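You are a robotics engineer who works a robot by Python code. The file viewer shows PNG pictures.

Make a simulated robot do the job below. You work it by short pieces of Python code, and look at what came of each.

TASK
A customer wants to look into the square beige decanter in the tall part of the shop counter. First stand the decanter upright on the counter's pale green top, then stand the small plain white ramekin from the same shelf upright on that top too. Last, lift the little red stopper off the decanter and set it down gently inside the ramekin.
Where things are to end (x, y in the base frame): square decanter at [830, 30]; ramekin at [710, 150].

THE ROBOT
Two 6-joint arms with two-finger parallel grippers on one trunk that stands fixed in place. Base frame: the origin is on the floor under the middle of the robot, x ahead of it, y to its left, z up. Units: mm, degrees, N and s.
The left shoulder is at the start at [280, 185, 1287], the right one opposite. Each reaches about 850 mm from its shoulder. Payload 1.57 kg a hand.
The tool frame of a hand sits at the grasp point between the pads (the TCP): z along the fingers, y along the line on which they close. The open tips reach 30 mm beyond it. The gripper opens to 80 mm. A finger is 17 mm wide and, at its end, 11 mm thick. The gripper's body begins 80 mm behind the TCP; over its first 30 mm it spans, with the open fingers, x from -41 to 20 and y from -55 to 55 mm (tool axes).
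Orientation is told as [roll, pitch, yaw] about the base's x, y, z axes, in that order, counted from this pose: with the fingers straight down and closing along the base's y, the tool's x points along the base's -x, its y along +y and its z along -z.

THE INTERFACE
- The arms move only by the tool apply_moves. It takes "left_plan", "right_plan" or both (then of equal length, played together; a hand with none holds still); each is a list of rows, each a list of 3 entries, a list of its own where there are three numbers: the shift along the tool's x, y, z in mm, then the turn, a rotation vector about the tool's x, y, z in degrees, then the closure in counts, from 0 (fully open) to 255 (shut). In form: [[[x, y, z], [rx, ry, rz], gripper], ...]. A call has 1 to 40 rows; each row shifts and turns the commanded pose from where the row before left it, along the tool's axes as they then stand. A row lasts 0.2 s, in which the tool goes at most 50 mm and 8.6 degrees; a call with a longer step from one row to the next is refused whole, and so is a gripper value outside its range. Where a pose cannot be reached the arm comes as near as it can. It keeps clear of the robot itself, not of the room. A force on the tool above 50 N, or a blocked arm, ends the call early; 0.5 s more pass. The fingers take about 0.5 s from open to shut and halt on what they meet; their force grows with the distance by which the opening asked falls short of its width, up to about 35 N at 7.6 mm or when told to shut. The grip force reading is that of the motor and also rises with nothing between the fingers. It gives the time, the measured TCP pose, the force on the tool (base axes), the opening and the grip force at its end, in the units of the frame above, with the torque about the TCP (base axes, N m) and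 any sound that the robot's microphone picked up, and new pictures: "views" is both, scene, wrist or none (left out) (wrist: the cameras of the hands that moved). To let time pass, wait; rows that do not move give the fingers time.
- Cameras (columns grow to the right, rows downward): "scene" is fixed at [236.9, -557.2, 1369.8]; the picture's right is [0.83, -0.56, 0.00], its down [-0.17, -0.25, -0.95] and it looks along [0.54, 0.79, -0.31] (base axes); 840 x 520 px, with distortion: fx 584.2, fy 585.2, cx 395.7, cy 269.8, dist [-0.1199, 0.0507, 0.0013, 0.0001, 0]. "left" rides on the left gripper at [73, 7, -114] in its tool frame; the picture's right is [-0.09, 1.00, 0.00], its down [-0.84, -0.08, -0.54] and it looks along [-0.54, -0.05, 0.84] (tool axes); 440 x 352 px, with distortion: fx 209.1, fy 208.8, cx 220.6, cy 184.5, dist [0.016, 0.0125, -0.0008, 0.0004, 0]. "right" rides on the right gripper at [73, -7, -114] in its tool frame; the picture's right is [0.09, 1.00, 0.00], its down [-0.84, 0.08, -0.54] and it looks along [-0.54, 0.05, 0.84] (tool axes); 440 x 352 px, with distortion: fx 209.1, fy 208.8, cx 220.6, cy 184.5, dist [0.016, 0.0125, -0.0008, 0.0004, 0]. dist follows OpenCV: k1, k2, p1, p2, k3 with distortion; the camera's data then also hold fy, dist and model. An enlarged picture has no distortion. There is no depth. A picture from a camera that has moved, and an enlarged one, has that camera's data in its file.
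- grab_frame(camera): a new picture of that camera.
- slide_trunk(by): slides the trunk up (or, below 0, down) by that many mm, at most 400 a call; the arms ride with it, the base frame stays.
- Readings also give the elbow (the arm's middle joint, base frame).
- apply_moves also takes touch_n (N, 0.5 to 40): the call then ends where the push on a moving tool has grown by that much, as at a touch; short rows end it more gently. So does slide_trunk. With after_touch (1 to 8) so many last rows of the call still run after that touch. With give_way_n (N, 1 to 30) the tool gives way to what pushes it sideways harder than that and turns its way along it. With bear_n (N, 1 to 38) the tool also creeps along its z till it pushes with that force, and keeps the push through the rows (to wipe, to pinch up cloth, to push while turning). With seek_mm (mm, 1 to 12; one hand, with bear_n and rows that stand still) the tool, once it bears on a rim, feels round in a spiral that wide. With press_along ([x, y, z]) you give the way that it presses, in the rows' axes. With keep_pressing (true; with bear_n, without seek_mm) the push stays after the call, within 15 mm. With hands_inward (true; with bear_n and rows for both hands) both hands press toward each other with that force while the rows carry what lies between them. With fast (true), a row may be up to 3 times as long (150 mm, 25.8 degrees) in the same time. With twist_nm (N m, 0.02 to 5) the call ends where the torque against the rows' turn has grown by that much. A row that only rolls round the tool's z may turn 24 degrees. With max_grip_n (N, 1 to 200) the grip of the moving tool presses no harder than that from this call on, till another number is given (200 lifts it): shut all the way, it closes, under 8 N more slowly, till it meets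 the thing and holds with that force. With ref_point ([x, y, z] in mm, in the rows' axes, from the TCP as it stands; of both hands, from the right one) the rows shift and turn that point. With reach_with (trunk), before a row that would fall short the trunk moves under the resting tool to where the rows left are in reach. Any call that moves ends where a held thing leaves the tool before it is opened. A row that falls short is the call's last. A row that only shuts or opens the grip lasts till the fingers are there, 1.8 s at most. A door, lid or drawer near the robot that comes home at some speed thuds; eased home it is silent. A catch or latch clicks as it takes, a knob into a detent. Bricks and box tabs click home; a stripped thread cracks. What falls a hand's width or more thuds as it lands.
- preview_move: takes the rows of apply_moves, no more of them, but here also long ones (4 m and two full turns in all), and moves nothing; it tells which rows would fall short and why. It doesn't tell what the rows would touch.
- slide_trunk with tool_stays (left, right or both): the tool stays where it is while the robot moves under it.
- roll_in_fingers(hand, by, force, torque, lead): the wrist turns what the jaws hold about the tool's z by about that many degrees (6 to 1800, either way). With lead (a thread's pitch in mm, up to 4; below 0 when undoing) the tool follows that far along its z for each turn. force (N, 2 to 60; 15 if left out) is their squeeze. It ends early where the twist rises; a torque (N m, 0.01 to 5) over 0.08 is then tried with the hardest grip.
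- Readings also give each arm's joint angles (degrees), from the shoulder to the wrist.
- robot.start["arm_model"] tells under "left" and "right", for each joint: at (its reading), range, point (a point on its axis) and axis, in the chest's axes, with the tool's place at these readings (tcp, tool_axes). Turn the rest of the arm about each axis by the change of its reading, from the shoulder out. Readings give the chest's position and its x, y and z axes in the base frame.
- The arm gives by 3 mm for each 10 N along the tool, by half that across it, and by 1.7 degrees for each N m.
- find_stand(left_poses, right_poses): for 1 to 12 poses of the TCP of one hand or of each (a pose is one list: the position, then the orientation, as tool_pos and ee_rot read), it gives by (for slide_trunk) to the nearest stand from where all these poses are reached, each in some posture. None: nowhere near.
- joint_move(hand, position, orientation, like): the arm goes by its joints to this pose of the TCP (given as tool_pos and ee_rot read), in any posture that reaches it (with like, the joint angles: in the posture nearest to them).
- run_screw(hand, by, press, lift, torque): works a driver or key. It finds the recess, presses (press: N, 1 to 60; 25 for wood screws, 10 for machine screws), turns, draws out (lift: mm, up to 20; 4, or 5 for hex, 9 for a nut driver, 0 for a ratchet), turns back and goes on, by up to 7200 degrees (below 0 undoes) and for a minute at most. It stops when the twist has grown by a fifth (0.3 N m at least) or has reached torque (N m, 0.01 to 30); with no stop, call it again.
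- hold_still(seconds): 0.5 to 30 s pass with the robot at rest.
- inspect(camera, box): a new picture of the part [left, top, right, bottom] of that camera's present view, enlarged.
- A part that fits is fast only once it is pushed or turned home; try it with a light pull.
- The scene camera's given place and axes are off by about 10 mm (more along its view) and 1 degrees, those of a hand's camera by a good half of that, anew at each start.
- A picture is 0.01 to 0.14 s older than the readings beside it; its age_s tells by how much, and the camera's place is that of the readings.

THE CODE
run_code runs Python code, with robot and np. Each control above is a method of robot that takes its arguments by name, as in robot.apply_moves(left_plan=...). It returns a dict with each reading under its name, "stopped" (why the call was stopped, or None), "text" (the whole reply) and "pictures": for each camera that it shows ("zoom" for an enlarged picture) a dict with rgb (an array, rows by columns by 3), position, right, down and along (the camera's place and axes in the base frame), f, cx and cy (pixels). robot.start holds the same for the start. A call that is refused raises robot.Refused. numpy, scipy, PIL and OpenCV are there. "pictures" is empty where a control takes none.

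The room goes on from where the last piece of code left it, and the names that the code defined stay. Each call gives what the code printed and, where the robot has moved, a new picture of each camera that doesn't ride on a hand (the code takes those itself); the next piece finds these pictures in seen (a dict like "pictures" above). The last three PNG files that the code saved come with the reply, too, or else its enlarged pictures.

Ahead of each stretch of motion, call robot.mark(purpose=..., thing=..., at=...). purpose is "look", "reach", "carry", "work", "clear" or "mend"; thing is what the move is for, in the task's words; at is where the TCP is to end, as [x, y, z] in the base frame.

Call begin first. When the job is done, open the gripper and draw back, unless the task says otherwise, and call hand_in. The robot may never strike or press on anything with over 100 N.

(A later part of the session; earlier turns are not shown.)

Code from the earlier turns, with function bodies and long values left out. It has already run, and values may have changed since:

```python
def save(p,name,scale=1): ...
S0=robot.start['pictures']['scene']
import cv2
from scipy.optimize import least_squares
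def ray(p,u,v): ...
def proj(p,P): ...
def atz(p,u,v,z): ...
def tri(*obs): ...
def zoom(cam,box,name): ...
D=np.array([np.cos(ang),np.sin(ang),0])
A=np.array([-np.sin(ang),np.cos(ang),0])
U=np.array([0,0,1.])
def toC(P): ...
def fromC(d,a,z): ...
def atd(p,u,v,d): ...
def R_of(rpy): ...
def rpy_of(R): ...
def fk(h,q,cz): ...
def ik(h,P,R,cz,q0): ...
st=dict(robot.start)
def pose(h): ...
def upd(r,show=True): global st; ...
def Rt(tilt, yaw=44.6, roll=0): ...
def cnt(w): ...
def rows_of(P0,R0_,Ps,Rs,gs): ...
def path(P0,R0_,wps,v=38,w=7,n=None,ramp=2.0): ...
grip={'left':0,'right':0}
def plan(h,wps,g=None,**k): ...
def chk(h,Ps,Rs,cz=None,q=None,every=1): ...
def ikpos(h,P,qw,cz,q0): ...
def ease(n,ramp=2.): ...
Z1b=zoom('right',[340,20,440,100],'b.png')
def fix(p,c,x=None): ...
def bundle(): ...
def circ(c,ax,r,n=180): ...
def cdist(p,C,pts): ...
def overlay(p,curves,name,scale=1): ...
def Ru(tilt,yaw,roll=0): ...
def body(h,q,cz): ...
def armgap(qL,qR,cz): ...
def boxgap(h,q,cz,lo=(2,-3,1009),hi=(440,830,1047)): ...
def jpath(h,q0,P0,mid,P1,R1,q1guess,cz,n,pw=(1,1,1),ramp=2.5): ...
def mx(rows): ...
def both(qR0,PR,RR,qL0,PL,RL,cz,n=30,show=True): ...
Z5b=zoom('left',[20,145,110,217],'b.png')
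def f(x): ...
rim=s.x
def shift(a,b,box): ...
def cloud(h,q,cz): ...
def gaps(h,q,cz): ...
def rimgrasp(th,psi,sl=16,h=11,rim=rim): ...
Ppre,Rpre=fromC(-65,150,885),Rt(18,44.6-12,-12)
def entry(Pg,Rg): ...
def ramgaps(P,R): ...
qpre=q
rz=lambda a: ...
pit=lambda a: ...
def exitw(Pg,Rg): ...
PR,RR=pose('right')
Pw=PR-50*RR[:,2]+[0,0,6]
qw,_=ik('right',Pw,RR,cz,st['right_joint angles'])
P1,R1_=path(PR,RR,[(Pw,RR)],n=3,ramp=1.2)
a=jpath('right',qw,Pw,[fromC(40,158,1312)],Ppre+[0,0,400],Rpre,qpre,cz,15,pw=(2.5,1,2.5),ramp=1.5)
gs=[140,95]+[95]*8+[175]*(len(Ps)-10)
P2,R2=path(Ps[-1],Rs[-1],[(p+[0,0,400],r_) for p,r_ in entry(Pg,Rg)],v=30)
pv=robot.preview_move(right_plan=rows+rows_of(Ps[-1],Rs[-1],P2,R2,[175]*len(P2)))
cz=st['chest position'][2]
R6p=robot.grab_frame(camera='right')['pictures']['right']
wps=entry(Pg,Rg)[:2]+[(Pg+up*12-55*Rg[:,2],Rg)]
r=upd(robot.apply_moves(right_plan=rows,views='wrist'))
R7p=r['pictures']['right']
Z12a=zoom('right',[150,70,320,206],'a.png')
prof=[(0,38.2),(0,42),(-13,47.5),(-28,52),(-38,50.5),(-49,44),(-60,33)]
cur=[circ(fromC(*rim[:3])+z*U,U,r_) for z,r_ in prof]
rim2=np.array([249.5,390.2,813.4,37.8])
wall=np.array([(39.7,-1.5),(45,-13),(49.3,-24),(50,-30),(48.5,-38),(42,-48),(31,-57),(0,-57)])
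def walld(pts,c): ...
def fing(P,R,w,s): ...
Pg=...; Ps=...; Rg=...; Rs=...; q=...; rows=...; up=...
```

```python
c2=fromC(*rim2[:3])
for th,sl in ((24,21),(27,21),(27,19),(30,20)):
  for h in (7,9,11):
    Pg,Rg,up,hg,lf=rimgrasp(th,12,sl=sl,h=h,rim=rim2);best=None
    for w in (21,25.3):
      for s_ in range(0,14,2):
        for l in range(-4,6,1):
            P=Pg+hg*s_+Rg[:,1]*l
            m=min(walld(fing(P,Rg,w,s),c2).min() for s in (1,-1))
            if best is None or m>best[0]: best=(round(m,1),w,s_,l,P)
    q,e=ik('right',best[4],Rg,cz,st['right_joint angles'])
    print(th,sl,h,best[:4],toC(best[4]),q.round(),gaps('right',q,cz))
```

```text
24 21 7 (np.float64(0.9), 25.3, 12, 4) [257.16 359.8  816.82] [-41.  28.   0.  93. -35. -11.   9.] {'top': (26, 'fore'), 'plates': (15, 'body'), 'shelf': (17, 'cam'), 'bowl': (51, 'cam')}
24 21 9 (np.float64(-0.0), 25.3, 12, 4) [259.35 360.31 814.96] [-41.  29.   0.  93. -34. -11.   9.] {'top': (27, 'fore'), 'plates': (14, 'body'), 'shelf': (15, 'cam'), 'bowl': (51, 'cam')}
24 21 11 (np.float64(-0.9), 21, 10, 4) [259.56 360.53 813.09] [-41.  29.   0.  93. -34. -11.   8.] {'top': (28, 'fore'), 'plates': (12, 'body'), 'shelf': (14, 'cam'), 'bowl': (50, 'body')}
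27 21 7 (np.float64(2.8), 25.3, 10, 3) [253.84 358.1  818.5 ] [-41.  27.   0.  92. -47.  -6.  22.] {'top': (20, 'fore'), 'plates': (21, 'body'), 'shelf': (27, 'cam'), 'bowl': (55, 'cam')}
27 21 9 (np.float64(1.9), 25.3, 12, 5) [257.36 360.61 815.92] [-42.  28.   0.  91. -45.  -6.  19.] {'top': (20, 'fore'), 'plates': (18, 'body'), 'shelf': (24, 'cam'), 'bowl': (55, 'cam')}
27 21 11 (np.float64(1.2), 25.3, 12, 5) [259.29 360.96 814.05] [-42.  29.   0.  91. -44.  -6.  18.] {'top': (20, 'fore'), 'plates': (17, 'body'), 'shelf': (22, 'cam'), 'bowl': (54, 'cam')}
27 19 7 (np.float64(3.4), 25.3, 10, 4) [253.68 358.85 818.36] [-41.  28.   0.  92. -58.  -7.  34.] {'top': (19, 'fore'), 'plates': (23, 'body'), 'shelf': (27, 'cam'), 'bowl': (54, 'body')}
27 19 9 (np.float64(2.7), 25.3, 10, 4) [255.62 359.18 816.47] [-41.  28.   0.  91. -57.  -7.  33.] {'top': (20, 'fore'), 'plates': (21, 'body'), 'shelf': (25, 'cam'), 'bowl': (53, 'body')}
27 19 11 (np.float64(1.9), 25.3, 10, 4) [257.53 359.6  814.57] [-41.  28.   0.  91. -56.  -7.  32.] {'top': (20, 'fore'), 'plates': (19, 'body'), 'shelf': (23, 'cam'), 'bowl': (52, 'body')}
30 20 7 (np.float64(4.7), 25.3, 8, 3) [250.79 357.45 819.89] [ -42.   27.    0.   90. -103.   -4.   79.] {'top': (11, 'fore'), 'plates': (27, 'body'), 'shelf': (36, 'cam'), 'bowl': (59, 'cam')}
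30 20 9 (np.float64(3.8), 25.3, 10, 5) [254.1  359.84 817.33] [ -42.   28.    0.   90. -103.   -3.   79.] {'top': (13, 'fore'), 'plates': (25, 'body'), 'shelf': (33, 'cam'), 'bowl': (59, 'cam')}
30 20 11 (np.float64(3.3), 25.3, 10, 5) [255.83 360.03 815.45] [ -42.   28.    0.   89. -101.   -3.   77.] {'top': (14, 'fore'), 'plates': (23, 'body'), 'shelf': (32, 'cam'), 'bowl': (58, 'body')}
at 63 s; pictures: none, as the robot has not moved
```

```python
def closed(P,R,c):
    # slide the ramekin on the shelf so that the opening is least
    def need(cc):
        out=[]
        for s in (1,-1):
            lo,hi=-4,30
            ws=np.arange(26,-4,-.5);ok=[walld(fing(P,R,w,s),cc).min()>0 for w in ws]
            idx=[i for i,o in enumerate(ok) if o]
            if not idx: out.append(99);continue
            i=idx[0]
            while i+1<len(ok) and ok[i+1]: i+=1
            out.append(ws[i])
        return out
    return need
for th,psi,sl,h,s_,l in ((27,16,19,10,10,3.5),(27,16,16,10,8,3.5),(27,16,19,8,8,3)):
    Pg,Rg,up,hg,lf=rimgrasp(th,psi,sl=sl,h=h,rim=rim2);P=Pg+hg*s_+Rg[:,1]*l
    q,e=ik('right',P,Rg,cz,st['right_joint angles']);print(th,psi,sl,h,toC(P),q.round(),gaps('right',q,cz),[round(walld(fing(P,Rg,25.3,s),c2).min(),1) for s in (1,-1)])
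    nd=closed(P,Rg,c2)
    for ds in (0,3,6,9):
        cc=c2+hg*ds;wi,wo=nd(cc)
        fi=fing(P,Rg,wi,1);di=walld(fi,cc);li=(fi-P)@Rg;fo=fing(P,Rg,wo,-1);do=walld(fo,cc)
        tip=li[:,2]>12;print('  ',ds,wi,wo,'tip',round(di[tip].min(),1),li[tip][di[tip].argmin()],'back',round(di[~tip].min(),1),li[~tip][di[~tip].argmin()],'outer z',(fo[do<1][:,2]-cc[2]).min().round(1),(fo[do<1][:,2]-cc[2]).max().round(1))
```

```text
27 16 19 10 [258.84 359.49 815.68] [-39.  29.   0.  90. -75. -11.  49.] {'top': (18, 'fore'), 'plates': (20, 'body'), 'shelf': (24, 'cam'), 'bowl': (45, 'cam')} [np.float64(2.0), np.float64(4.4)]
   0 19.5 17.0 tip 0.1 [-8.5   9.75 30.  ] back 3.2 [  8.5   25.75 -37.5 ] outer z -8.5 0.2
   3 13.5 17.0 tip 0.1 [-8.5   6.75 30.  ] back 2.5 [  8.5   22.75 -34.5 ] outer z -10.5 0.2
   6 9.0 17.5 tip 0.2 [-8.5  4.5 30. ] back 1.6 [  8.5  20.5 -30. ] outer z -11.7 -1.0
   9 6.0 17.5 tip 0.6 [-8.5  3.  30. ] back 0.0 [  8.5   3.  -13.5] outer z -13.6 -1.7
27 16 16 10 [256.95 358.82 815.91] [-39.  29.   0.  90. -82. -13.  57.] {'top': (18, 'fore'), 'plates': (24, 'body'), 'shelf': (24, 'cam'), 'bowl': (46, 'body')} [np.float64(3.2), np.float64(3.8)]
   0 15.5 18.0 tip 0.1 [-8.5   7.75 30.  ] back 4.1 [  8.5   23.75 -34.5 ] outer z -10.8 -0.6
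   3 10.5 18.5 tip 0.2 [-8.5   5.25 30.  ] back 2.7 [  8.5    5.25 -18.  ] outer z -12.0 -2.5
   6 6.0 19.0 tip 0.1 [-8.5  3.  30. ] back 0.7 [  8.5   3.  -13.5] outer z -13.3 -3.7
   9 10.5 19.5 tip 3.6 [-8.5   5.25 30.  ] back 0.0 [  8.5    5.25 -13.5 ] outer z -14.5 -5.6
27 16 19 8 [255.15 357.98 817.74] [-39.  28.   0.  91. -75. -11.  49.] {'top': (19, 'fore'), 'plates': (22, 'body'), 'shelf': (26, 'cam'), 'bowl': (45, 'cam')} [np.float64(2.5), np.float64(5.4)]
   0 15.0 14.5 tip 0.1 [-8.5  7.5 30. ] back 3.7 [  8.5  23.5 -33. ] outer z -9.5 0.5
   3 10.5 15.0 tip 0.2 [-8.5   5.25 30.  ] back 2.8 [  8.5    5.25 -15.  ] outer z -10.7 -0.0
   6 6.5 15.5 tip 0.1 [-8.5   3.25 30.  ] back 0.9 [  8.5    3.25 -10.5 ] outer z -11.9 -1.2
   9 9.5 15.5 tip 2.9 [-8.5   4.75 30.  ] back 0.0 [  8.5    4.75 -10.5 ] outer z -13.2 -1.9
at 63 s; pictures: none, as the robot has not moved
```

```python
Pg,Rg,up,hg,lf=rimgrasp(27,16,sl=17,h=10,rim=rim2);Pg=Pg+hg*6.5+Rg[:,1]*3
rows,Ps,Rs=plan('right',[(Pg+up*10-12*Rg[:,2],Rg),(Pg,Rg)],v=5,w=1.0,ramp=1.5);q=st['right_joint angles']
for p,r_ in zip(Ps,Rs):
    q,e=ik('right',p,r_,cz,q);cl=[round(walld(fing(p,r_,25.3,s),c2).min(),1) for s in (1,-1)];g=min(gaps('right',q,cz).values())
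    print(toC(p).round(),q.round(),cl,g);assert min(cl)>1.2 and g[0]>5
r=upd(robot.apply_moves(right_plan=rows,touch_n=2.5,views='wrist'));pose8=pose('right');print(Rg.T@(pose8[0]-Pg))
save(r['pictures']['right'],'r.png',2)
Z13a=zoom('right',[160,50,380,226],'a.png')
prof=[(0,37.8),(0,41.5),(-13,47),(-28,52),(-38,50.5),(-49,44),(-60,33)]
overlay(fix(Z13a,'r'),[circ(c2+z*U,U,r_) for z,r_ in prof],'a.png',2)
```

```text
[199. 357. 844.] [-40.  17.   0. 105. -39. -12.  13.] [np.float64(5.8), np.float64(19.9)] (22, 'wrist')
[204. 358. 844.] [-40.  18.   0. 103. -43. -11.  17.] [np.float64(7.4), np.float64(18.3)] (20, 'wrist')
[209. 358. 844.] [-40.  19.   0. 102. -48. -11.  22.] [np.float64(8.8), np.float64(16.8)] (18, 'wrist')
[213. 358. 843.] [-40.  19.   0. 101. -52. -11.  26.] [np.float64(9.9), np.float64(15.3)] (17, 'wrist')
[218. 359. 842.] [-39.  20.   0. 100. -57. -11.  31.] [np.float64(10.8), np.float64(13.8)] (16, 'wrist')
[222. 359. 841.] [-39.  21.   0.  98. -62. -11.  36.] [np.float64(11.5), np.float64(12.3)] (16, 'wrist')
[226. 359. 839.] [-39.  22.   0.  97. -67. -11.  41.] [np.float64(11.6), np.float64(10.6)] (16, 'wrist')
[231. 359. 838.] [-39.  23.   0.  96. -71. -11.  46.] [np.float64(11.0), np.float64(8.9)] (17, 'wrist')
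[235. 359. 836.] [-39.  24.   0.  95. -75. -11.  50.] [np.float64(11.1), np.float64(7.3)] (15, 'fore')
[239. 359. 834.] [-39.  25.   0.  93. -80. -12.  54.] [np.float64(11.0), np.float64(6.1)] (13, 'fore')
[243. 359. 831.] [-39.  25.   0.  92. -84. -12.  58.] [np.float64(10.8), np.float64(5.8)] (14, 'fore')
[247. 359. 829.] [-39.  26.   0.  91. -84. -12.  59.] [np.float64(9.9), np.float64(5.7)] (14, 'fore')
[250. 359. 825.] [-39.  27.   0.  91. -83. -12.  58.] [np.float64(8.0), np.float64(5.5)] (14, 'fore')
[253. 359. 821.] [-39.  28.   0.  91. -81. -12.  56.] [np.float64(5.4), np.float64(5.0)] (16, 'fore')
[255. 358. 817.] [-39.  28.   0.  90. -80. -12.  54.] [np.float64(3.0), np.float64(4.5)] (18, 'fore')
[256. 358. 816.] [-39.  29.   0.  90. -79. -12.  54.] [np.float64(2.1), np.float64(4.3)] (18, 'fore')
stopped None t 66.3 chest [279.6, -0.3, 750.9]
left [655.7, 313.7, 1187.0] C [ 214.44  470.67 1187.  ] [65.1, -15.7, -40.7] F [0.1, 0.2, 0.4] T [-0.01, -0.01, -0.03] w 54.5 0.1 [-2.5, -5.3, 0.0, 60.5, -42.5, 72.5, -35.4]
right [764.5, 262.0, 817.6] C [255.6  357.47 817.6 ] [-34.0, -58.4, 90.1] F [-0.3, -0.2, 0.7] T [0.02, -0.02, 0.02] w 25.3 0.1 [-38.8, 28.3, 0.0, 90.2, -80.1, -11.9, 55.0]
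[-1.17 -0.94 -0.79]
at 66 s; pictures: scene, r.png, a.png
```

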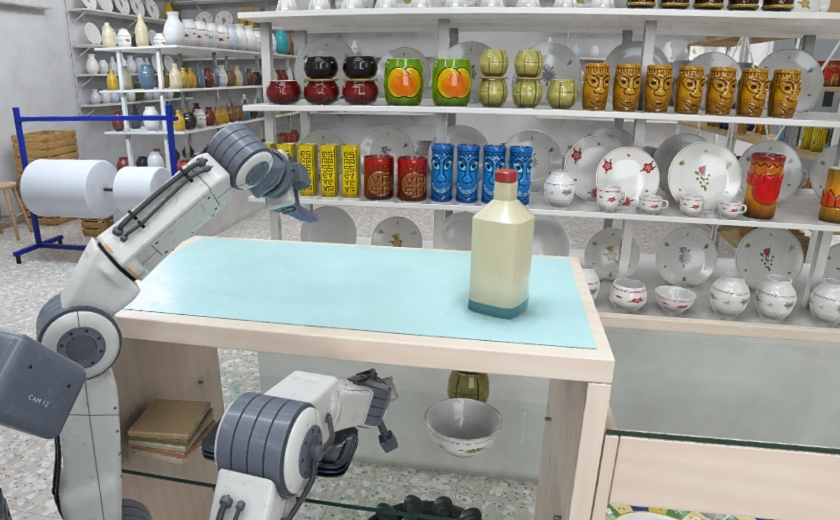

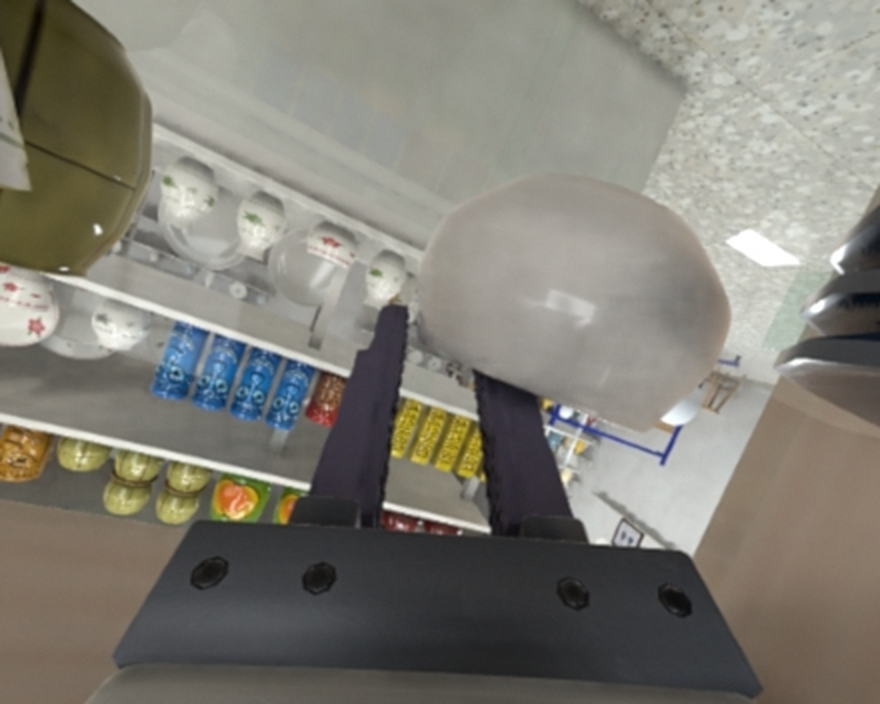

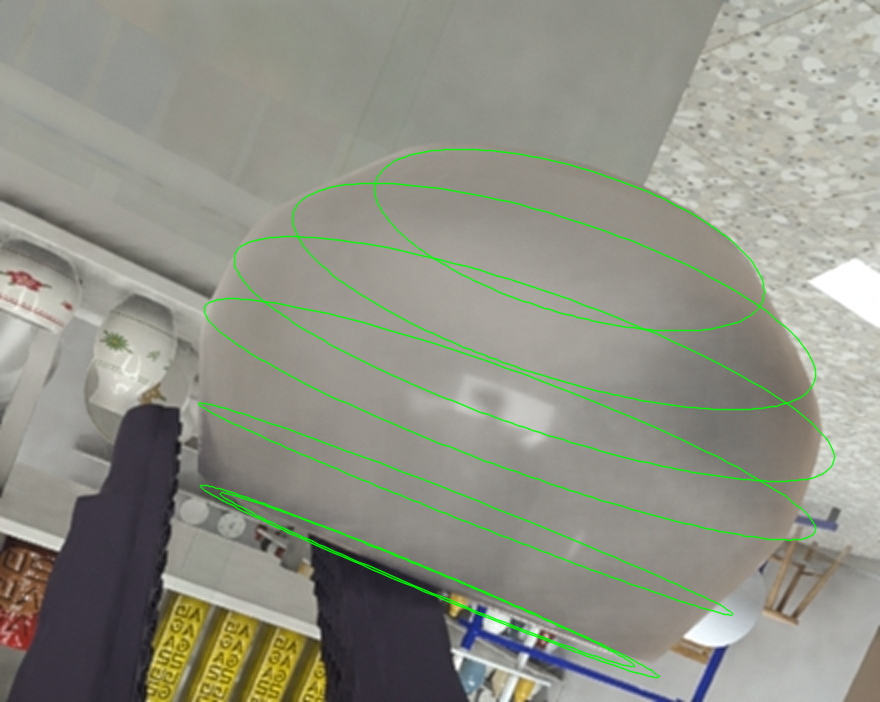

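```python
P,R=pose('right')
Ps=[P-[0,0,1.5],P-[0,0,3],P-[0,0,3]]
r=upd(robot.apply_moves(right_plan=rows_of(P,R,Ps,[R]*3,[175,190,255]),max_grip_n=28,views='wrist'));grip['right']=255
pose9=pose('right')
Z14a=zoom('right',[160,50,380,226],'a.png')
overlay(fix(Z14a,'r'),[circ(c2+z*U,U,r_) for z,r_ in prof],'a.png',2)
```

```text
stopped None t 72.1 chest [279.5, -0.4, 750.9]
left [655.5, 313.6, 1187.2] C [ 214.22  470.74 1187.2 ] [65.1, -15.7, -40.7] F [0.0, 0.1, 0.0] T [-0.02, -0.02, -0.02] w 54.5 0.1 [-2.5, -5.3, 0.0, 60.5, -42.5, 72.5, -35.5]
right [763.8, 261.2, 817.7] C [254.54 357.39 817.7 ] [-34.0, -58.3, 90.1] F [2.3, -1.0, 9.1] T [-0.19, 0.16, 0.09] w 15.4 25.4 [-38.6, 28.3, 0.0, 90.5, -78.6, -12.2, 53.5]
at 72 s; pictures: scene, a.png
```

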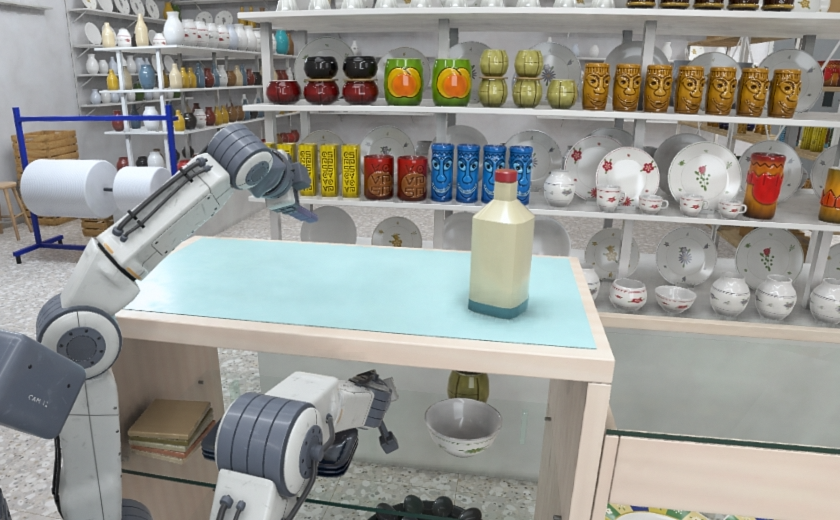

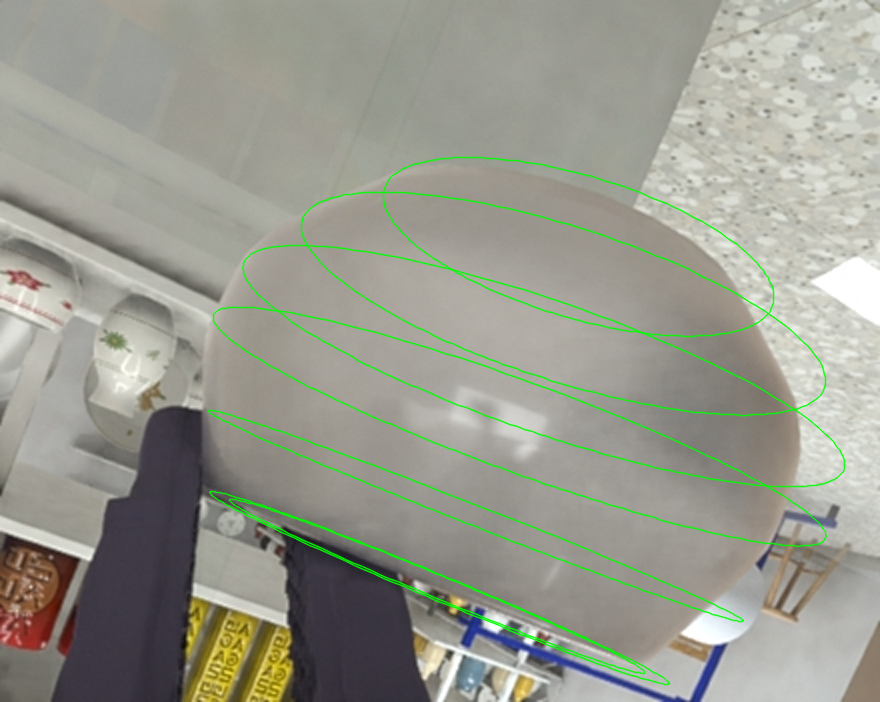

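```python
robot.mark(purpose='carry',thing='small plain white ramekin',at=[735,120,1111])
P,R=pose('right')
Ps=[P+[0,0,z] for z in (2,5,9,13,15)]
Rs=[pit(a)@R for a in (0.2,.6,1.2,1.8,2)]
r=upd(robot.apply_moves(right_plan=rows_of(P,R,Ps,Rs,[255]*5)))
pose10=pose('right')
Z15a=zoom('right',[160,50,380,226],'a.png');save(Z15a,'a.png',2)
print(gaps('right',st['right_joint angles'],cz))
```

```text
stopped None t 74.0 chest [279.7, -0.2, 750.8]
left [655.9, 313.8, 1187.1] C [ 214.65  470.6  1187.1 ] [65.1, -15.7, -40.7] F [-0.8, 0.7, 0.3] T [-0.03, 0.0, 0.02] w 54.5 0.0 [-2.5, -5.2, 0.0, 60.4, -42.5, 72.5, -35.5]
right [764.1, 263.0, 829.4] C [256.02 358.46 829.4 ] [-36.8, -59.6, 92.6] F [0.2, -0.2, -2.0] T [-0.04, -0.01, 0.03] w 11.5 28.2 [-38.8, 27.7, 0.0, 90.4, -72.9, -12.3, 47.9]
{'top': (16, 'fore'), 'plates': (32, 'body'), 'shelf': (32, 'cam'), 'bowl': (46, 'cam')}
at 74 s; pictures: scene, a.png
```

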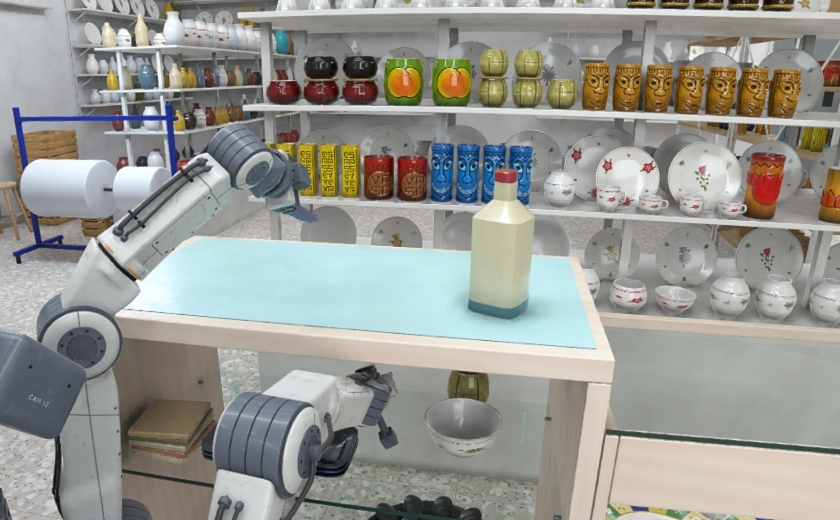

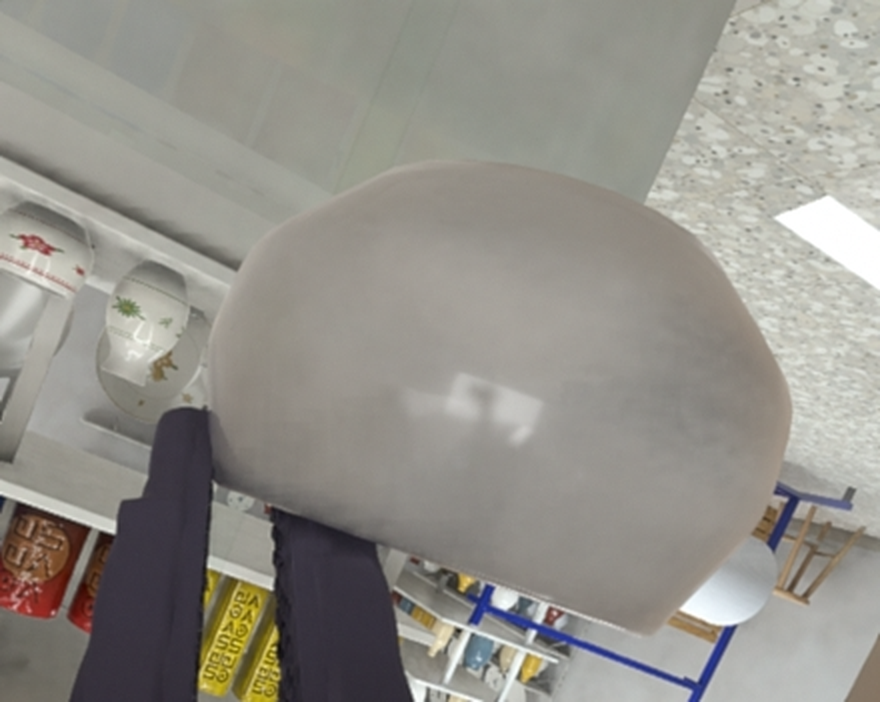

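```python
def hulld(p,c,ax,prof,pts):
    uv=proj(p,np.vstack([circ(c+z*ax,ax,r_,60) for z,r_ in prof])).astype(np.float64)
    from scipy.spatial import ConvexHull
    E=ConvexHull(uv).equations
    return (pts@E[:,:2].T+E[:,2]).max(1)*np.linalg.norm(c-p['position'])/p['f']
def edge_pts(p,approx,n=90,rad=4):
    # refine a hand-drawn outline to the strongest colour edge
    im=cv2.GaussianBlur(p['rgb'].astype(np.float32),(0,0),.8);from scipy.ndimage import map_coordinates
    out=[];a=np.array(approx,float)/2
    for p0,p1 in zip(a[:-1],a[1:]):
        d=p1-p0;L=np.linalg.norm(d);nn=np.array([d[1],-d[0]])/L
        for t in np.arange(.1,1,8/L):
            s=np.arange(-rad,rad+.1,.25);xy=p0+d*t+s[:,None]*nn
            v=np.stack([map_coordinates(im[...,k],[xy[:,1],xy[:,0]],order=1) for k in range(3)],1)
            g=np.linalg.norm(v[4:]-v[:-4],axis=1)
            if g.max()>4: out.append(xy[2+g.argmax()]+.5)
    return np.array(out)
o13=edge_pts(Z13a,[(200,478),(198,400),(200,330),(215,285),(255,230),(300,200),(360,167),(410,146),(480,143),(560,155),(640,180),(700,210),(750,250),(790,320),(816,385),(820,430),(805,495),(760,555),(700,612),(648,662),(550,626),(440,588),(320,537),(200,478)])
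o15=edge_pts(Z15a,[(216,483),(210,410),(208,360),(225,295),(260,243),(320,203),(375,175),(430,160),(500,162),(570,178),(640,202),(700,243),(740,305),(780,365),(792,410),(778,480),(740,535),(690,595),(650,634),(560,607),(470,578),(370,542),(290,512),(216,483)])
o5=edge_pts(Z5b,[(610,185),(660,222),(705,262),(728,305),(737,345),(725,400),(690,458),(650,505),(580,552),(500,582),(430,590),(370,586)])
o5b=edge_pts(Z5b,[(300,577),(250,552),(210,515),(183,475),(168,425),(160,350),(185,305),(240,260),(320,215),(400,186),(480,168),(540,165),(590,173),(610,185)])
o1=edge_pts(Z1b,[(590,268),(550,250),(480,243),(400,250),(320,268),(255,298),(200,345),(150,392),(122,440),(111,500),(120,550),(133,598),(160,616),(230,630),(320,634),(420,624),(510,603),(570,580),(620,510),(650,465),(664,420),(662,380)])
zs_=np.array([0,-2,-12,-22,-29,-38,-48,-59.])
def axis_of(a,b): v=np.array([a,b,1.]);return v/np.linalg.norm(v)
def f(x):
    pr=list(zip(np.r_[zs_[:-1],x[11]],x[3:11]));c=x[:3]
    return np.r_[hulld(fix(Z13a,'r'),c+x[12:15],U,pr,o13),hulld(fix(Z5b,'l'),c,U,pr,np.vstack([o5,o5b])),hulld(fix(Z1b,'r'),c+x[15:18],U,pr,o1),x[12:18]*.5,(x[3:11]-r0)*.1]
r0=np.array([40,42,47,51,52,50.5,44,33]);s=least_squares(f,np.r_[c2,r0,-60,np.zeros(6)],loss='soft_l1',f_scale=.5)
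print(toC(s.x[:3]),s.x[3:],np.abs(s.fun).mean());PR_=list(zip(np.r_[zs_[:-1],s.x[11]],s.x[3:11]));c13=s.x[:3]+s.x[12:15]
def fitram(views,c0):
    s=least_squares(lambda x:np.concatenate([hulld(p,x[:3],axis_of(x[3]/50,x[4]/50),PR_,o) for p,o in views]),np.r_[c0,0,0],loss='soft_l1',f_scale=.5)
    return s.x[:3],axis_of(s.x[3]/50,s.x[4]/50),np.abs(s.fun).mean()
c,ax,e=fitram([(fix(Z15a,'r'),o15)],c2+[0,0,10]+6*hg);P,R=pose10
print('before',toC(c13),'now',toC(c),'tilt fwd/left',np.degrees(ax@hg),np.degrees(ax@lf),e,'lowest',circ(c+PR_[-1][0]*ax,ax,PR_[-1][1])[:,2].min(),'was',c13[2]+PR_[-1][0])
rel=R.T@(c-P);relax=R.T@ax;print(rel,relax)
for nm,y in (('outer',-5.75),('inner',5.75)):
    print(nm,[(x,z,round(float((np.array([x,y,z])-rel)@relax),1)) for x,z in ((8.5,30),(-8.5,30),(8.5,20),(8.5,10),(8.5,0),(8.5,-10))])
rimT=circ(rel,relax,41);print('rim point nearest outer pad',rimT[rimT[:,1].argmin()])
overlay(fix(Z15a,'r'),[circ(c+z*ax,ax,r_) for z,r_ in PR_],'a.png',2)
Z15b=zoom('right',[160,50,380,226],'b.png');save(Z15b,'b.png',2);print(shift(Z15a,Z15b,(250,270,360,330)))
```

```text
[250.85 391.15 812.41] [ 41.22  42.74  46.54  50.34  51.33  50.59  45.39  32.57 -61.3    1.48
   0.93   0.01   1.31   1.41   0.83] 0.38521964447638124
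before [252.56 390.77 812.42] now [263.54 395.   822.53] tilt fwd/left -4.818572264887561 3.1482066850378376 0.39816482715922 lowest 758.2693250310592 was 751.1179057499353
[-10.36  33.82  13.71] [-0.84 -0.25 -0.49]
outer [(8.5, 30, -13.8), (-8.5, 30, 0.4), (8.5, 20, -8.9), (8.5, 10, -4.1), (8.5, 0, 0.8), (8.5, -10, 5.7)]
inner [(8.5, 30, -16.7), (-8.5, 30, -2.5), (8.5, 20, -11.8), (8.5, 10, -6.9), (8.5, 0, -2.1), (8.5, -10, 2.8)]
rim point nearest outer pad [-1.17 -5.87 18.32]
(0, 0, 1.0)
at 74 s; pictures: a.png, b.png
```

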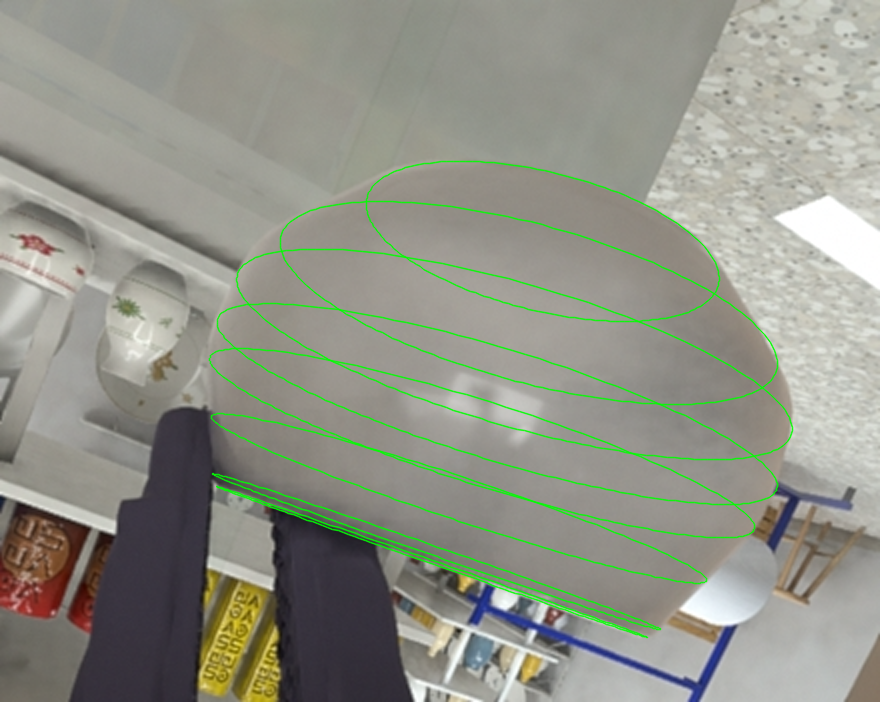

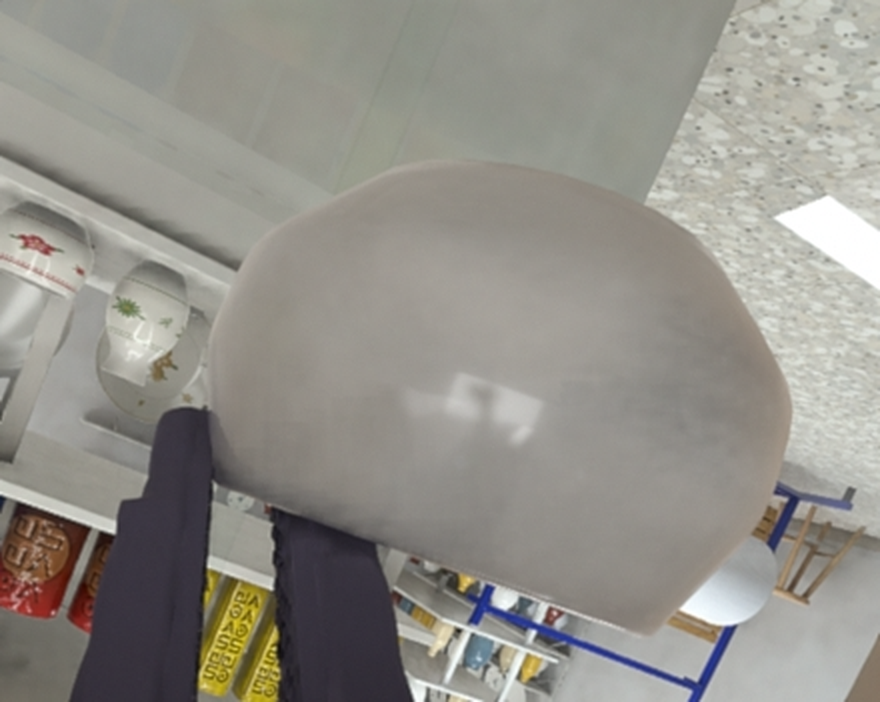

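```python
r=upd(robot.hold_still(seconds=2))
def ramnow(name='b.png'):
    Zq=zoom('right',[160,50,380,226],name);save(Zq,name,2);P,R=pose('right');p=fix(Zq,'r')
    uv=proj(p,np.vstack([circ(P+R@(rel+z*relax),R@relax,r_,24) for z,r_ in PR_])).astype(np.float32)
    hl=cv2.approxPolyDP(cv2.convexHull(uv),.7,True)[:,0]*2
    o=edge_pts(Zq,np.vstack([hl,hl[:1]]),rad=5)
    c,ax,e=fitram([(p,o)],P+R@rel);print('in hand',R.T@(c-P),R.T@ax,round(e,2),'was',rel,relax);return R.T@(c-P),R.T@ax,Zq
a_,b_,Z16=ramnow()
prof=PR_
P,R=pose('right')
wps=[(P+20*U-8*D-5*A,rz(-1)@pit(4)@R),(P+46*U-35*D-24*A,rz(-4)@pit(8)@R),(P+52*U-135*D-60*A,rz(-8)@pit(6)@R),(P+52*U-235*D-130*A,rz(-18)@pit(2)@R),(fromC(-112,105,882),rz(-27)@pit(-1)@R)]
rows,Ps,Rs=plan('right',wps,v=22,w=3,ramp=3.5);q=st['right_joint angles']
for p,r_ in zip(Ps,Rs):
    q,e=ik('right',p,r_,cz,q);print(toC(p).round(),q.round(),round(e,1),min(gaps('right',q,cz).values()),ramgaps(p,r_))
print('far d',toC(Ps[-1]+Rs[-1]@(rel-30*relax))[0]+52)
print(robot.preview_move(right_plan=rows)['text'])
```

```text
stopped None t 76.0 chest [279.7, -0.3, 750.8]
left [655.9, 313.8, 1187.0] C [ 214.65  470.6  1187.  ] [65.1, -15.7, -40.7] F [-0.7, 0.0, 0.0] T [-0.02, 0.0, 0.0] w 54.5 0.1 [-2.5, -5.3, 0.0, 60.4, -42.5, 72.5, -35.5]
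right [764.1, 263.0, 829.5] C [256.02 358.46 829.5 ] [-36.8, -59.6, 92.6] F [-0.2, -0.5, -2.2] T [-0.05, -0.05, -0.03] w 11.5 27.7 [-38.8, 27.7, 0.0, 90.4, -72.9, -12.3, 47.9]
in hand [-10.24  33.85  13.78] [-0.84 -0.25 -0.48] 0.39 was [-10.36  33.82  13.71] [-0.84 -0.25 -0.49]
[256. 358. 832.] [-39.  27.   0.  91. -72. -12.  47.] 0.0 (15, 'fore') {'top': 180, 'plates': 43, 'shelf': 7, 'wall': 316, 'bowl': 94}
[254. 357. 838.] [-39.  27.   0.  91. -65. -13.  41.] 0.0 (15, 'fore') {'top': 173, 'plates': 42, 'shelf': 13, 'wall': 314, 'bowl': 93}
[249. 354. 848.] [-39.  25.   0.  93. -56. -14.  31.] 0.0 (16, 'fore') {'top': 161, 'plates': 41, 'shelf': 23, 'wall': 311, 'bowl': 89}
[238. 346. 863.] [-38.  22.   0.  96. -47. -14.  23.] 0.0 (16, 'fore') {'top': 144, 'plates': 37, 'shelf': 38, 'wall': 303, 'bowl': 79}
[223. 336. 875.] [-37.  19.   0. 100. -39. -16.  15.] 0.0 (14, 'wrist') {'top': 130, 'plates': 34, 'shelf': 49, 'wall': 292, 'bowl': 67}
[204. 327. 878.] [-36.  16.   0. 104. -38. -17.  13.] 0.0 (13, 'wrist') {'top': 128, 'plates': 24, 'shelf': 52, 'wall': 283, 'bowl': 56}
[184. 320. 879.] [-35.  13.   0. 108. -37. -17.  13.] 0.0 (17, 'wrist') {'top': 126, 'plates': 17, 'shelf': 54, 'wall': 276, 'bowl': 50}
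[163. 314. 881.] [-34.  10.   0. 112. -38. -18.  13.] 0.0 (27, 'wrist') {'top': 126, 'plates': 15, 'shelf': 55, 'wall': 270, 'bowl': 46}
[143. 307. 881.] [-33.   7.   0. 115. -39. -18.  14.] 0.0 (35, 'body') {'top': 125, 'plates': 18, 'shelf': 56, 'wall': 263, 'bowl': 43}
[123. 299. 881.] [-31.   4.   0. 119. -41. -18.  15.] 0.0 (34, 'body') {'top': 125, 'plates': 22, 'shelf': 56, 'wall': 255, 'bowl': 42}
[104. 289. 882.] [-30.   1.   0. 122. -42. -18.  16.] 0.0 (33, 'body') {'top': 126, 'plates': 29, 'shelf': 56, 'wall': 244, 'bowl': 41}
[ 86. 278. 882.] [-28.  -2.   0. 124. -44. -17.  19.] 0.0 (37, 'body') {'top': 126, 'plates': 37, 'shelf': 56, 'wall': 232, 'bowl': 41}
[ 68. 266. 882.] [-26.  -4.   0. 126. -48. -16.  22.] 0.0 (46, 'body') {'top': 127, 'plates': 45, 'shelf': 56, 'wall': 219, 'bowl': 43}
[ 51. 253. 882.] [-23.  -7.   0. 128. -53. -16.  27.] 0.0 (47, 'body') {'top': 127, 'plates': 56, 'shelf': 57, 'wall': 206, 'bowl': 46}
[ 35. 239. 882.] [-20.  -9.   0. 129. -58. -16.  32.] 0.0 (52, 'body') {'top': 128, 'plates': 68, 'shelf': 57, 'wall': 192, 'bowl': 52}
[ 18. 226. 882.] [-17. -11.   0. 131. -65. -17.  38.] 0.0 (62, 'body') {'top': 129, 'plates': 80, 'shelf': 57, 'wall': 178, 'bowl': 60}
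[  1. 212. 882.] [-13. -12.   0. 132. -72. -19.  44.] 0.0 (75, 'body') {'top': 129, 'plates': 94, 'shelf': 58, 'wall': 164, 'bowl': 70}
[-15. 199. 882.] [ -9. -14.   0. 133. -77. -21.  48.] 0.0 (88, 'body') {'top': 129, 'plates': 110, 'shelf': 59, 'wall': 150, 'bowl': 81}
[-31. 184. 882.] [ -5. -15.   0. 133. -82. -24.  52.] 0.0 (102, 'body') {'top': 129, 'plates': 127, 'shelf': 61, 'wall': 136, 'bowl': 94}
[-47. 170. 882.] [ -0. -15.   0. 134. -86. -26.  54.] 0.0 (117, 'body') {'top': 130, 'plates': 146, 'shelf': 63, 'wall': 123, 'bowl': 108}
[-63. 155. 882.] [  4. -16.   0. 134. -90. -30.  56.] 0.0 (131, 'body') {'top': 130, 'plates': 164, 'shelf': 67, 'wall': 111, 'bowl': 123}
[-78. 140. 882.] [  9. -16.   0. 133. -92. -33.  57.] 0.0 (143, 'body') {'top': 132, 'plates': 184, 'shelf': 73, 'wall': 101, 'bowl': 138}
[-93. 125. 882.] [ 14. -15.   0. 133. -95. -36.  57.] 0.0 (155, 'body') {'top': 135, 'plates': 204, 'shelf': 82, 'wall': 93, 'bowl': 154}
[-104.  114.  882.] [ 17. -15.   0. 132. -96. -38.  58.] 0.0 (163, 'body') {'top': 138, 'plates': 219, 'shelf': 89, 'wall': 89, 'bowl': 166}
[-110.  107.  882.] [ 19. -15.   0. 132. -97. -39.  58.] 0.0 (168, 'body') {'top': 140, 'plates': 228, 'shelf': 93, 'wall': 87, 'bowl': 173}
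[-112.  105.  882.] [ 19. -14.   0. 132. -97. -40.  58.] 0.0 (169, 'body') {'top': 141, 'plates': 231, 'shelf': 95, 'wall': 87, 'bowl': 176}
far d -35.12628692884661
every row is in reach
at 76 s; pictures: scene, b.png
```

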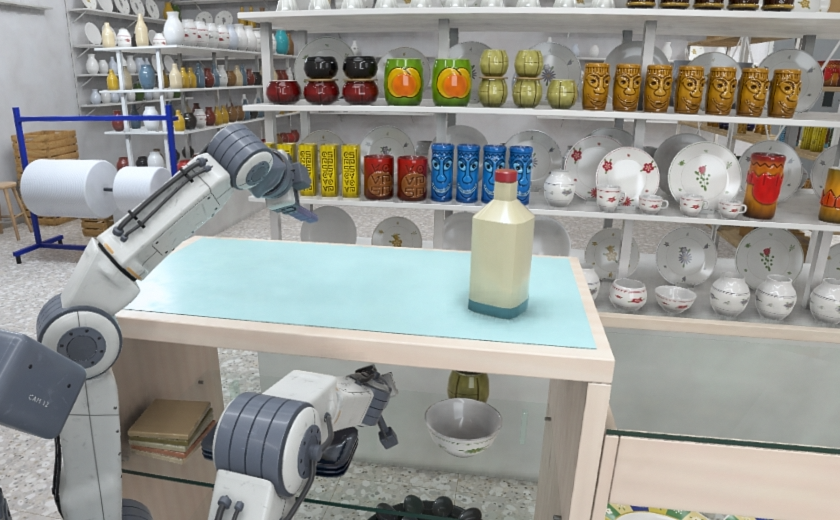

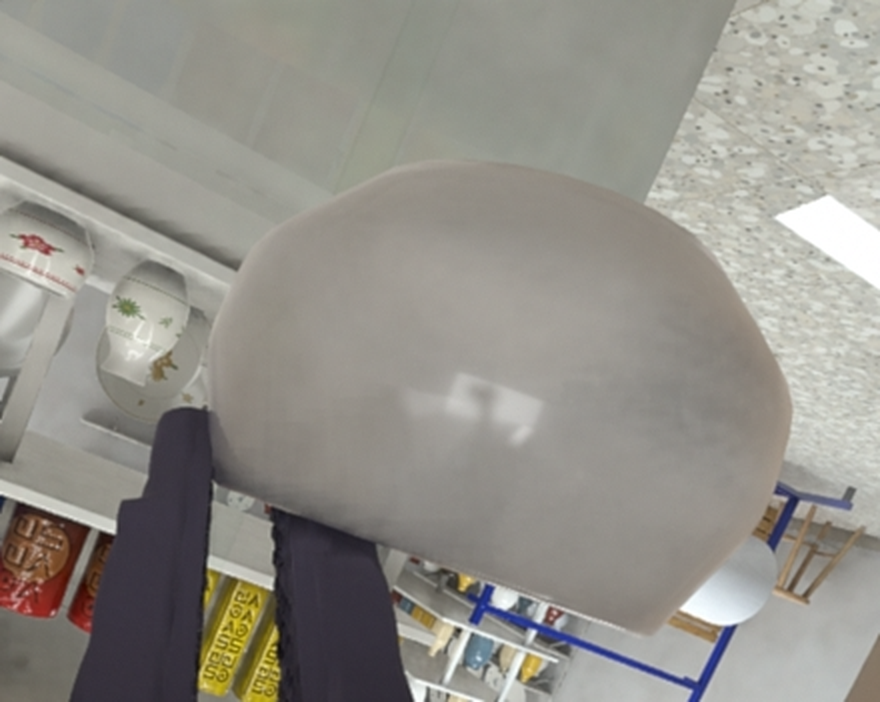

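```python
wps=[(P+20*U-9*D-7*A,rz(-1)@pit(4.5)@R),(P+44*U-35*D-30*A,rz(-5)@pit(8.5)@R),(P+51*U-135*D-69*A,rz(-9)@pit(6)@R),(P+52*U-235*D-134*A,rz(-18)@pit(2)@R),(fromC(-112,105,882),rz(-27)@pit(-1)@R)]
rows,Ps,Rs=plan('right',wps,v=22,w=3,ramp=3.5);q=st['right_joint angles'];m1=m2=99
for i,(p,r_) in enumerate(zip(Ps,Rs)):
    q,e=ik('right',p,r_,cz,q);m1=min(m1,min(gaps('right',q,cz).values())[0]);g=ramgaps(p,r_);m2=min(m2,g['plates'],g['bowl'])
print(m1,m2);assert m1>=13 and m2>=15
assert 'every row' in robot.preview_move(right_plan=rows)['text']
r=upd(robot.apply_moves(right_plan=rows))
a_,b_,Z17=ramnow()
```

```text
15 17
stopped None t 81.5 chest [279.7, -0.3, 750.8]
left [655.8, 313.7, 1187.0] C [ 214.51  470.6  1187.  ] [65.1, -15.7, -40.7] F [-0.6, 0.3, -0.2] T [0.0, -0.02, 0.0] w 54.5 0.1 [-2.5, -5.3, 0.0, 60.5, -42.5, 72.5, -35.5]
right [682.2, -177.3, 881.4] C [-111.45  102.46  881.4 ] [-35.6, -59.2, 64.9] F [0.3, -0.5, -2.6] T [-0.11, 0.01, 0.0] w 11.5 27.5 [20.1, -13.9, 0.0, 131.6, -96.2, -40.5, 56.3]
in hand [-9.8  35.44 13.9 ] [-0.84 -0.26 -0.48] 0.3 was [-10.36  33.82  13.71] [-0.84 -0.25 -0.49]
at 82 s; pictures: scene, b.png
```

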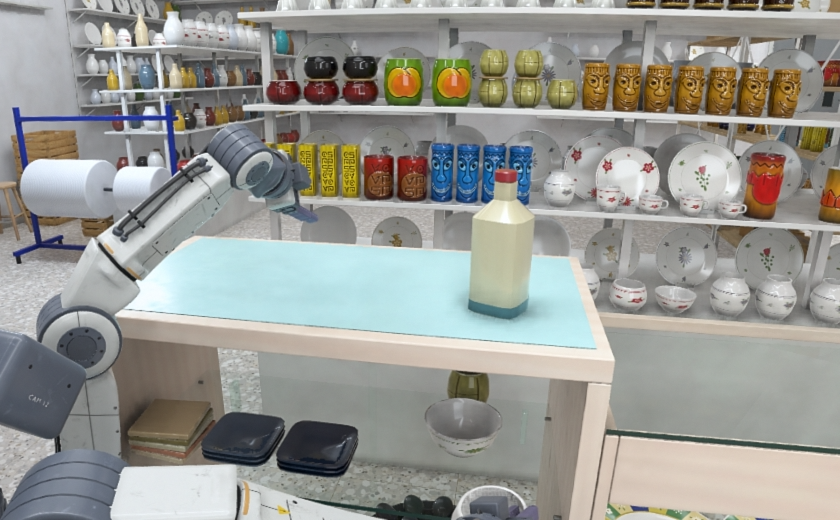

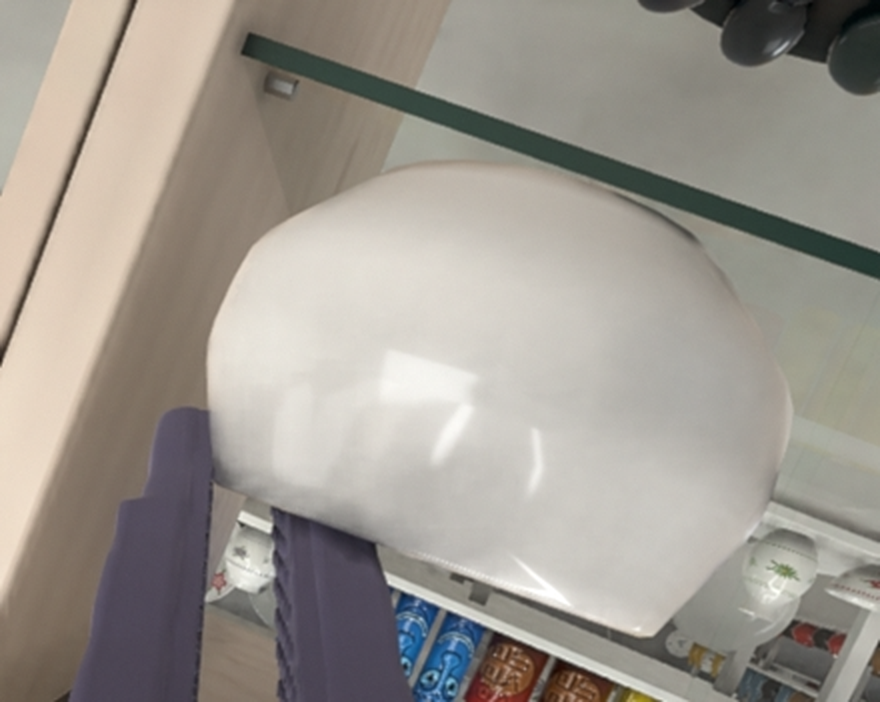

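```python
r=upd(robot.slide_trunk(by=270));cz=st['chest position'][2]
a_,b_,Z18=ramnow()
P,R=pose('right')
uv=proj(fix(S0,'s'),P+R@(rel-30*relax))[0];print(uv)
Z18b=zoom('scene',[int(uv[0]-100),int(uv[1]-65),int(uv[0]+100),int(uv[1]+60)],'a.png')
```

```text
stopped None t 85.4 chest [281.1, -0.4, 1021.3]
left [655.7, 314.3, 1455.3] C [ 214.86  471.1  1455.3 ] [65.1, -15.7, -40.7] F [-0.3, 0.1, -0.2] T [-0.01, 0.0, 0.0] w 54.5 0.1 [-2.4, -5.2, 0.0, 60.3, -42.4, 72.5, -35.6]
right [682.9, -178.6, 1150.1] C [-111.87  101.04 1150.1 ] [-35.5, -59.2, 64.8] F [-0.3, 0.8, -2.1] T [-0.07, 0.03, 0.02] w 11.5 27.1 [20.0, -13.8, 0.0, 131.6, -96.1, -40.4, 56.2]
in hand [-11.2   35.47  13.14] [-0.84 -0.25 -0.49] 0.56 was [-10.36  33.82  13.71] [-0.84 -0.25 -0.49]
[511.8  329.02]
at 85 s; pictures: scene, b.png, a.png
```

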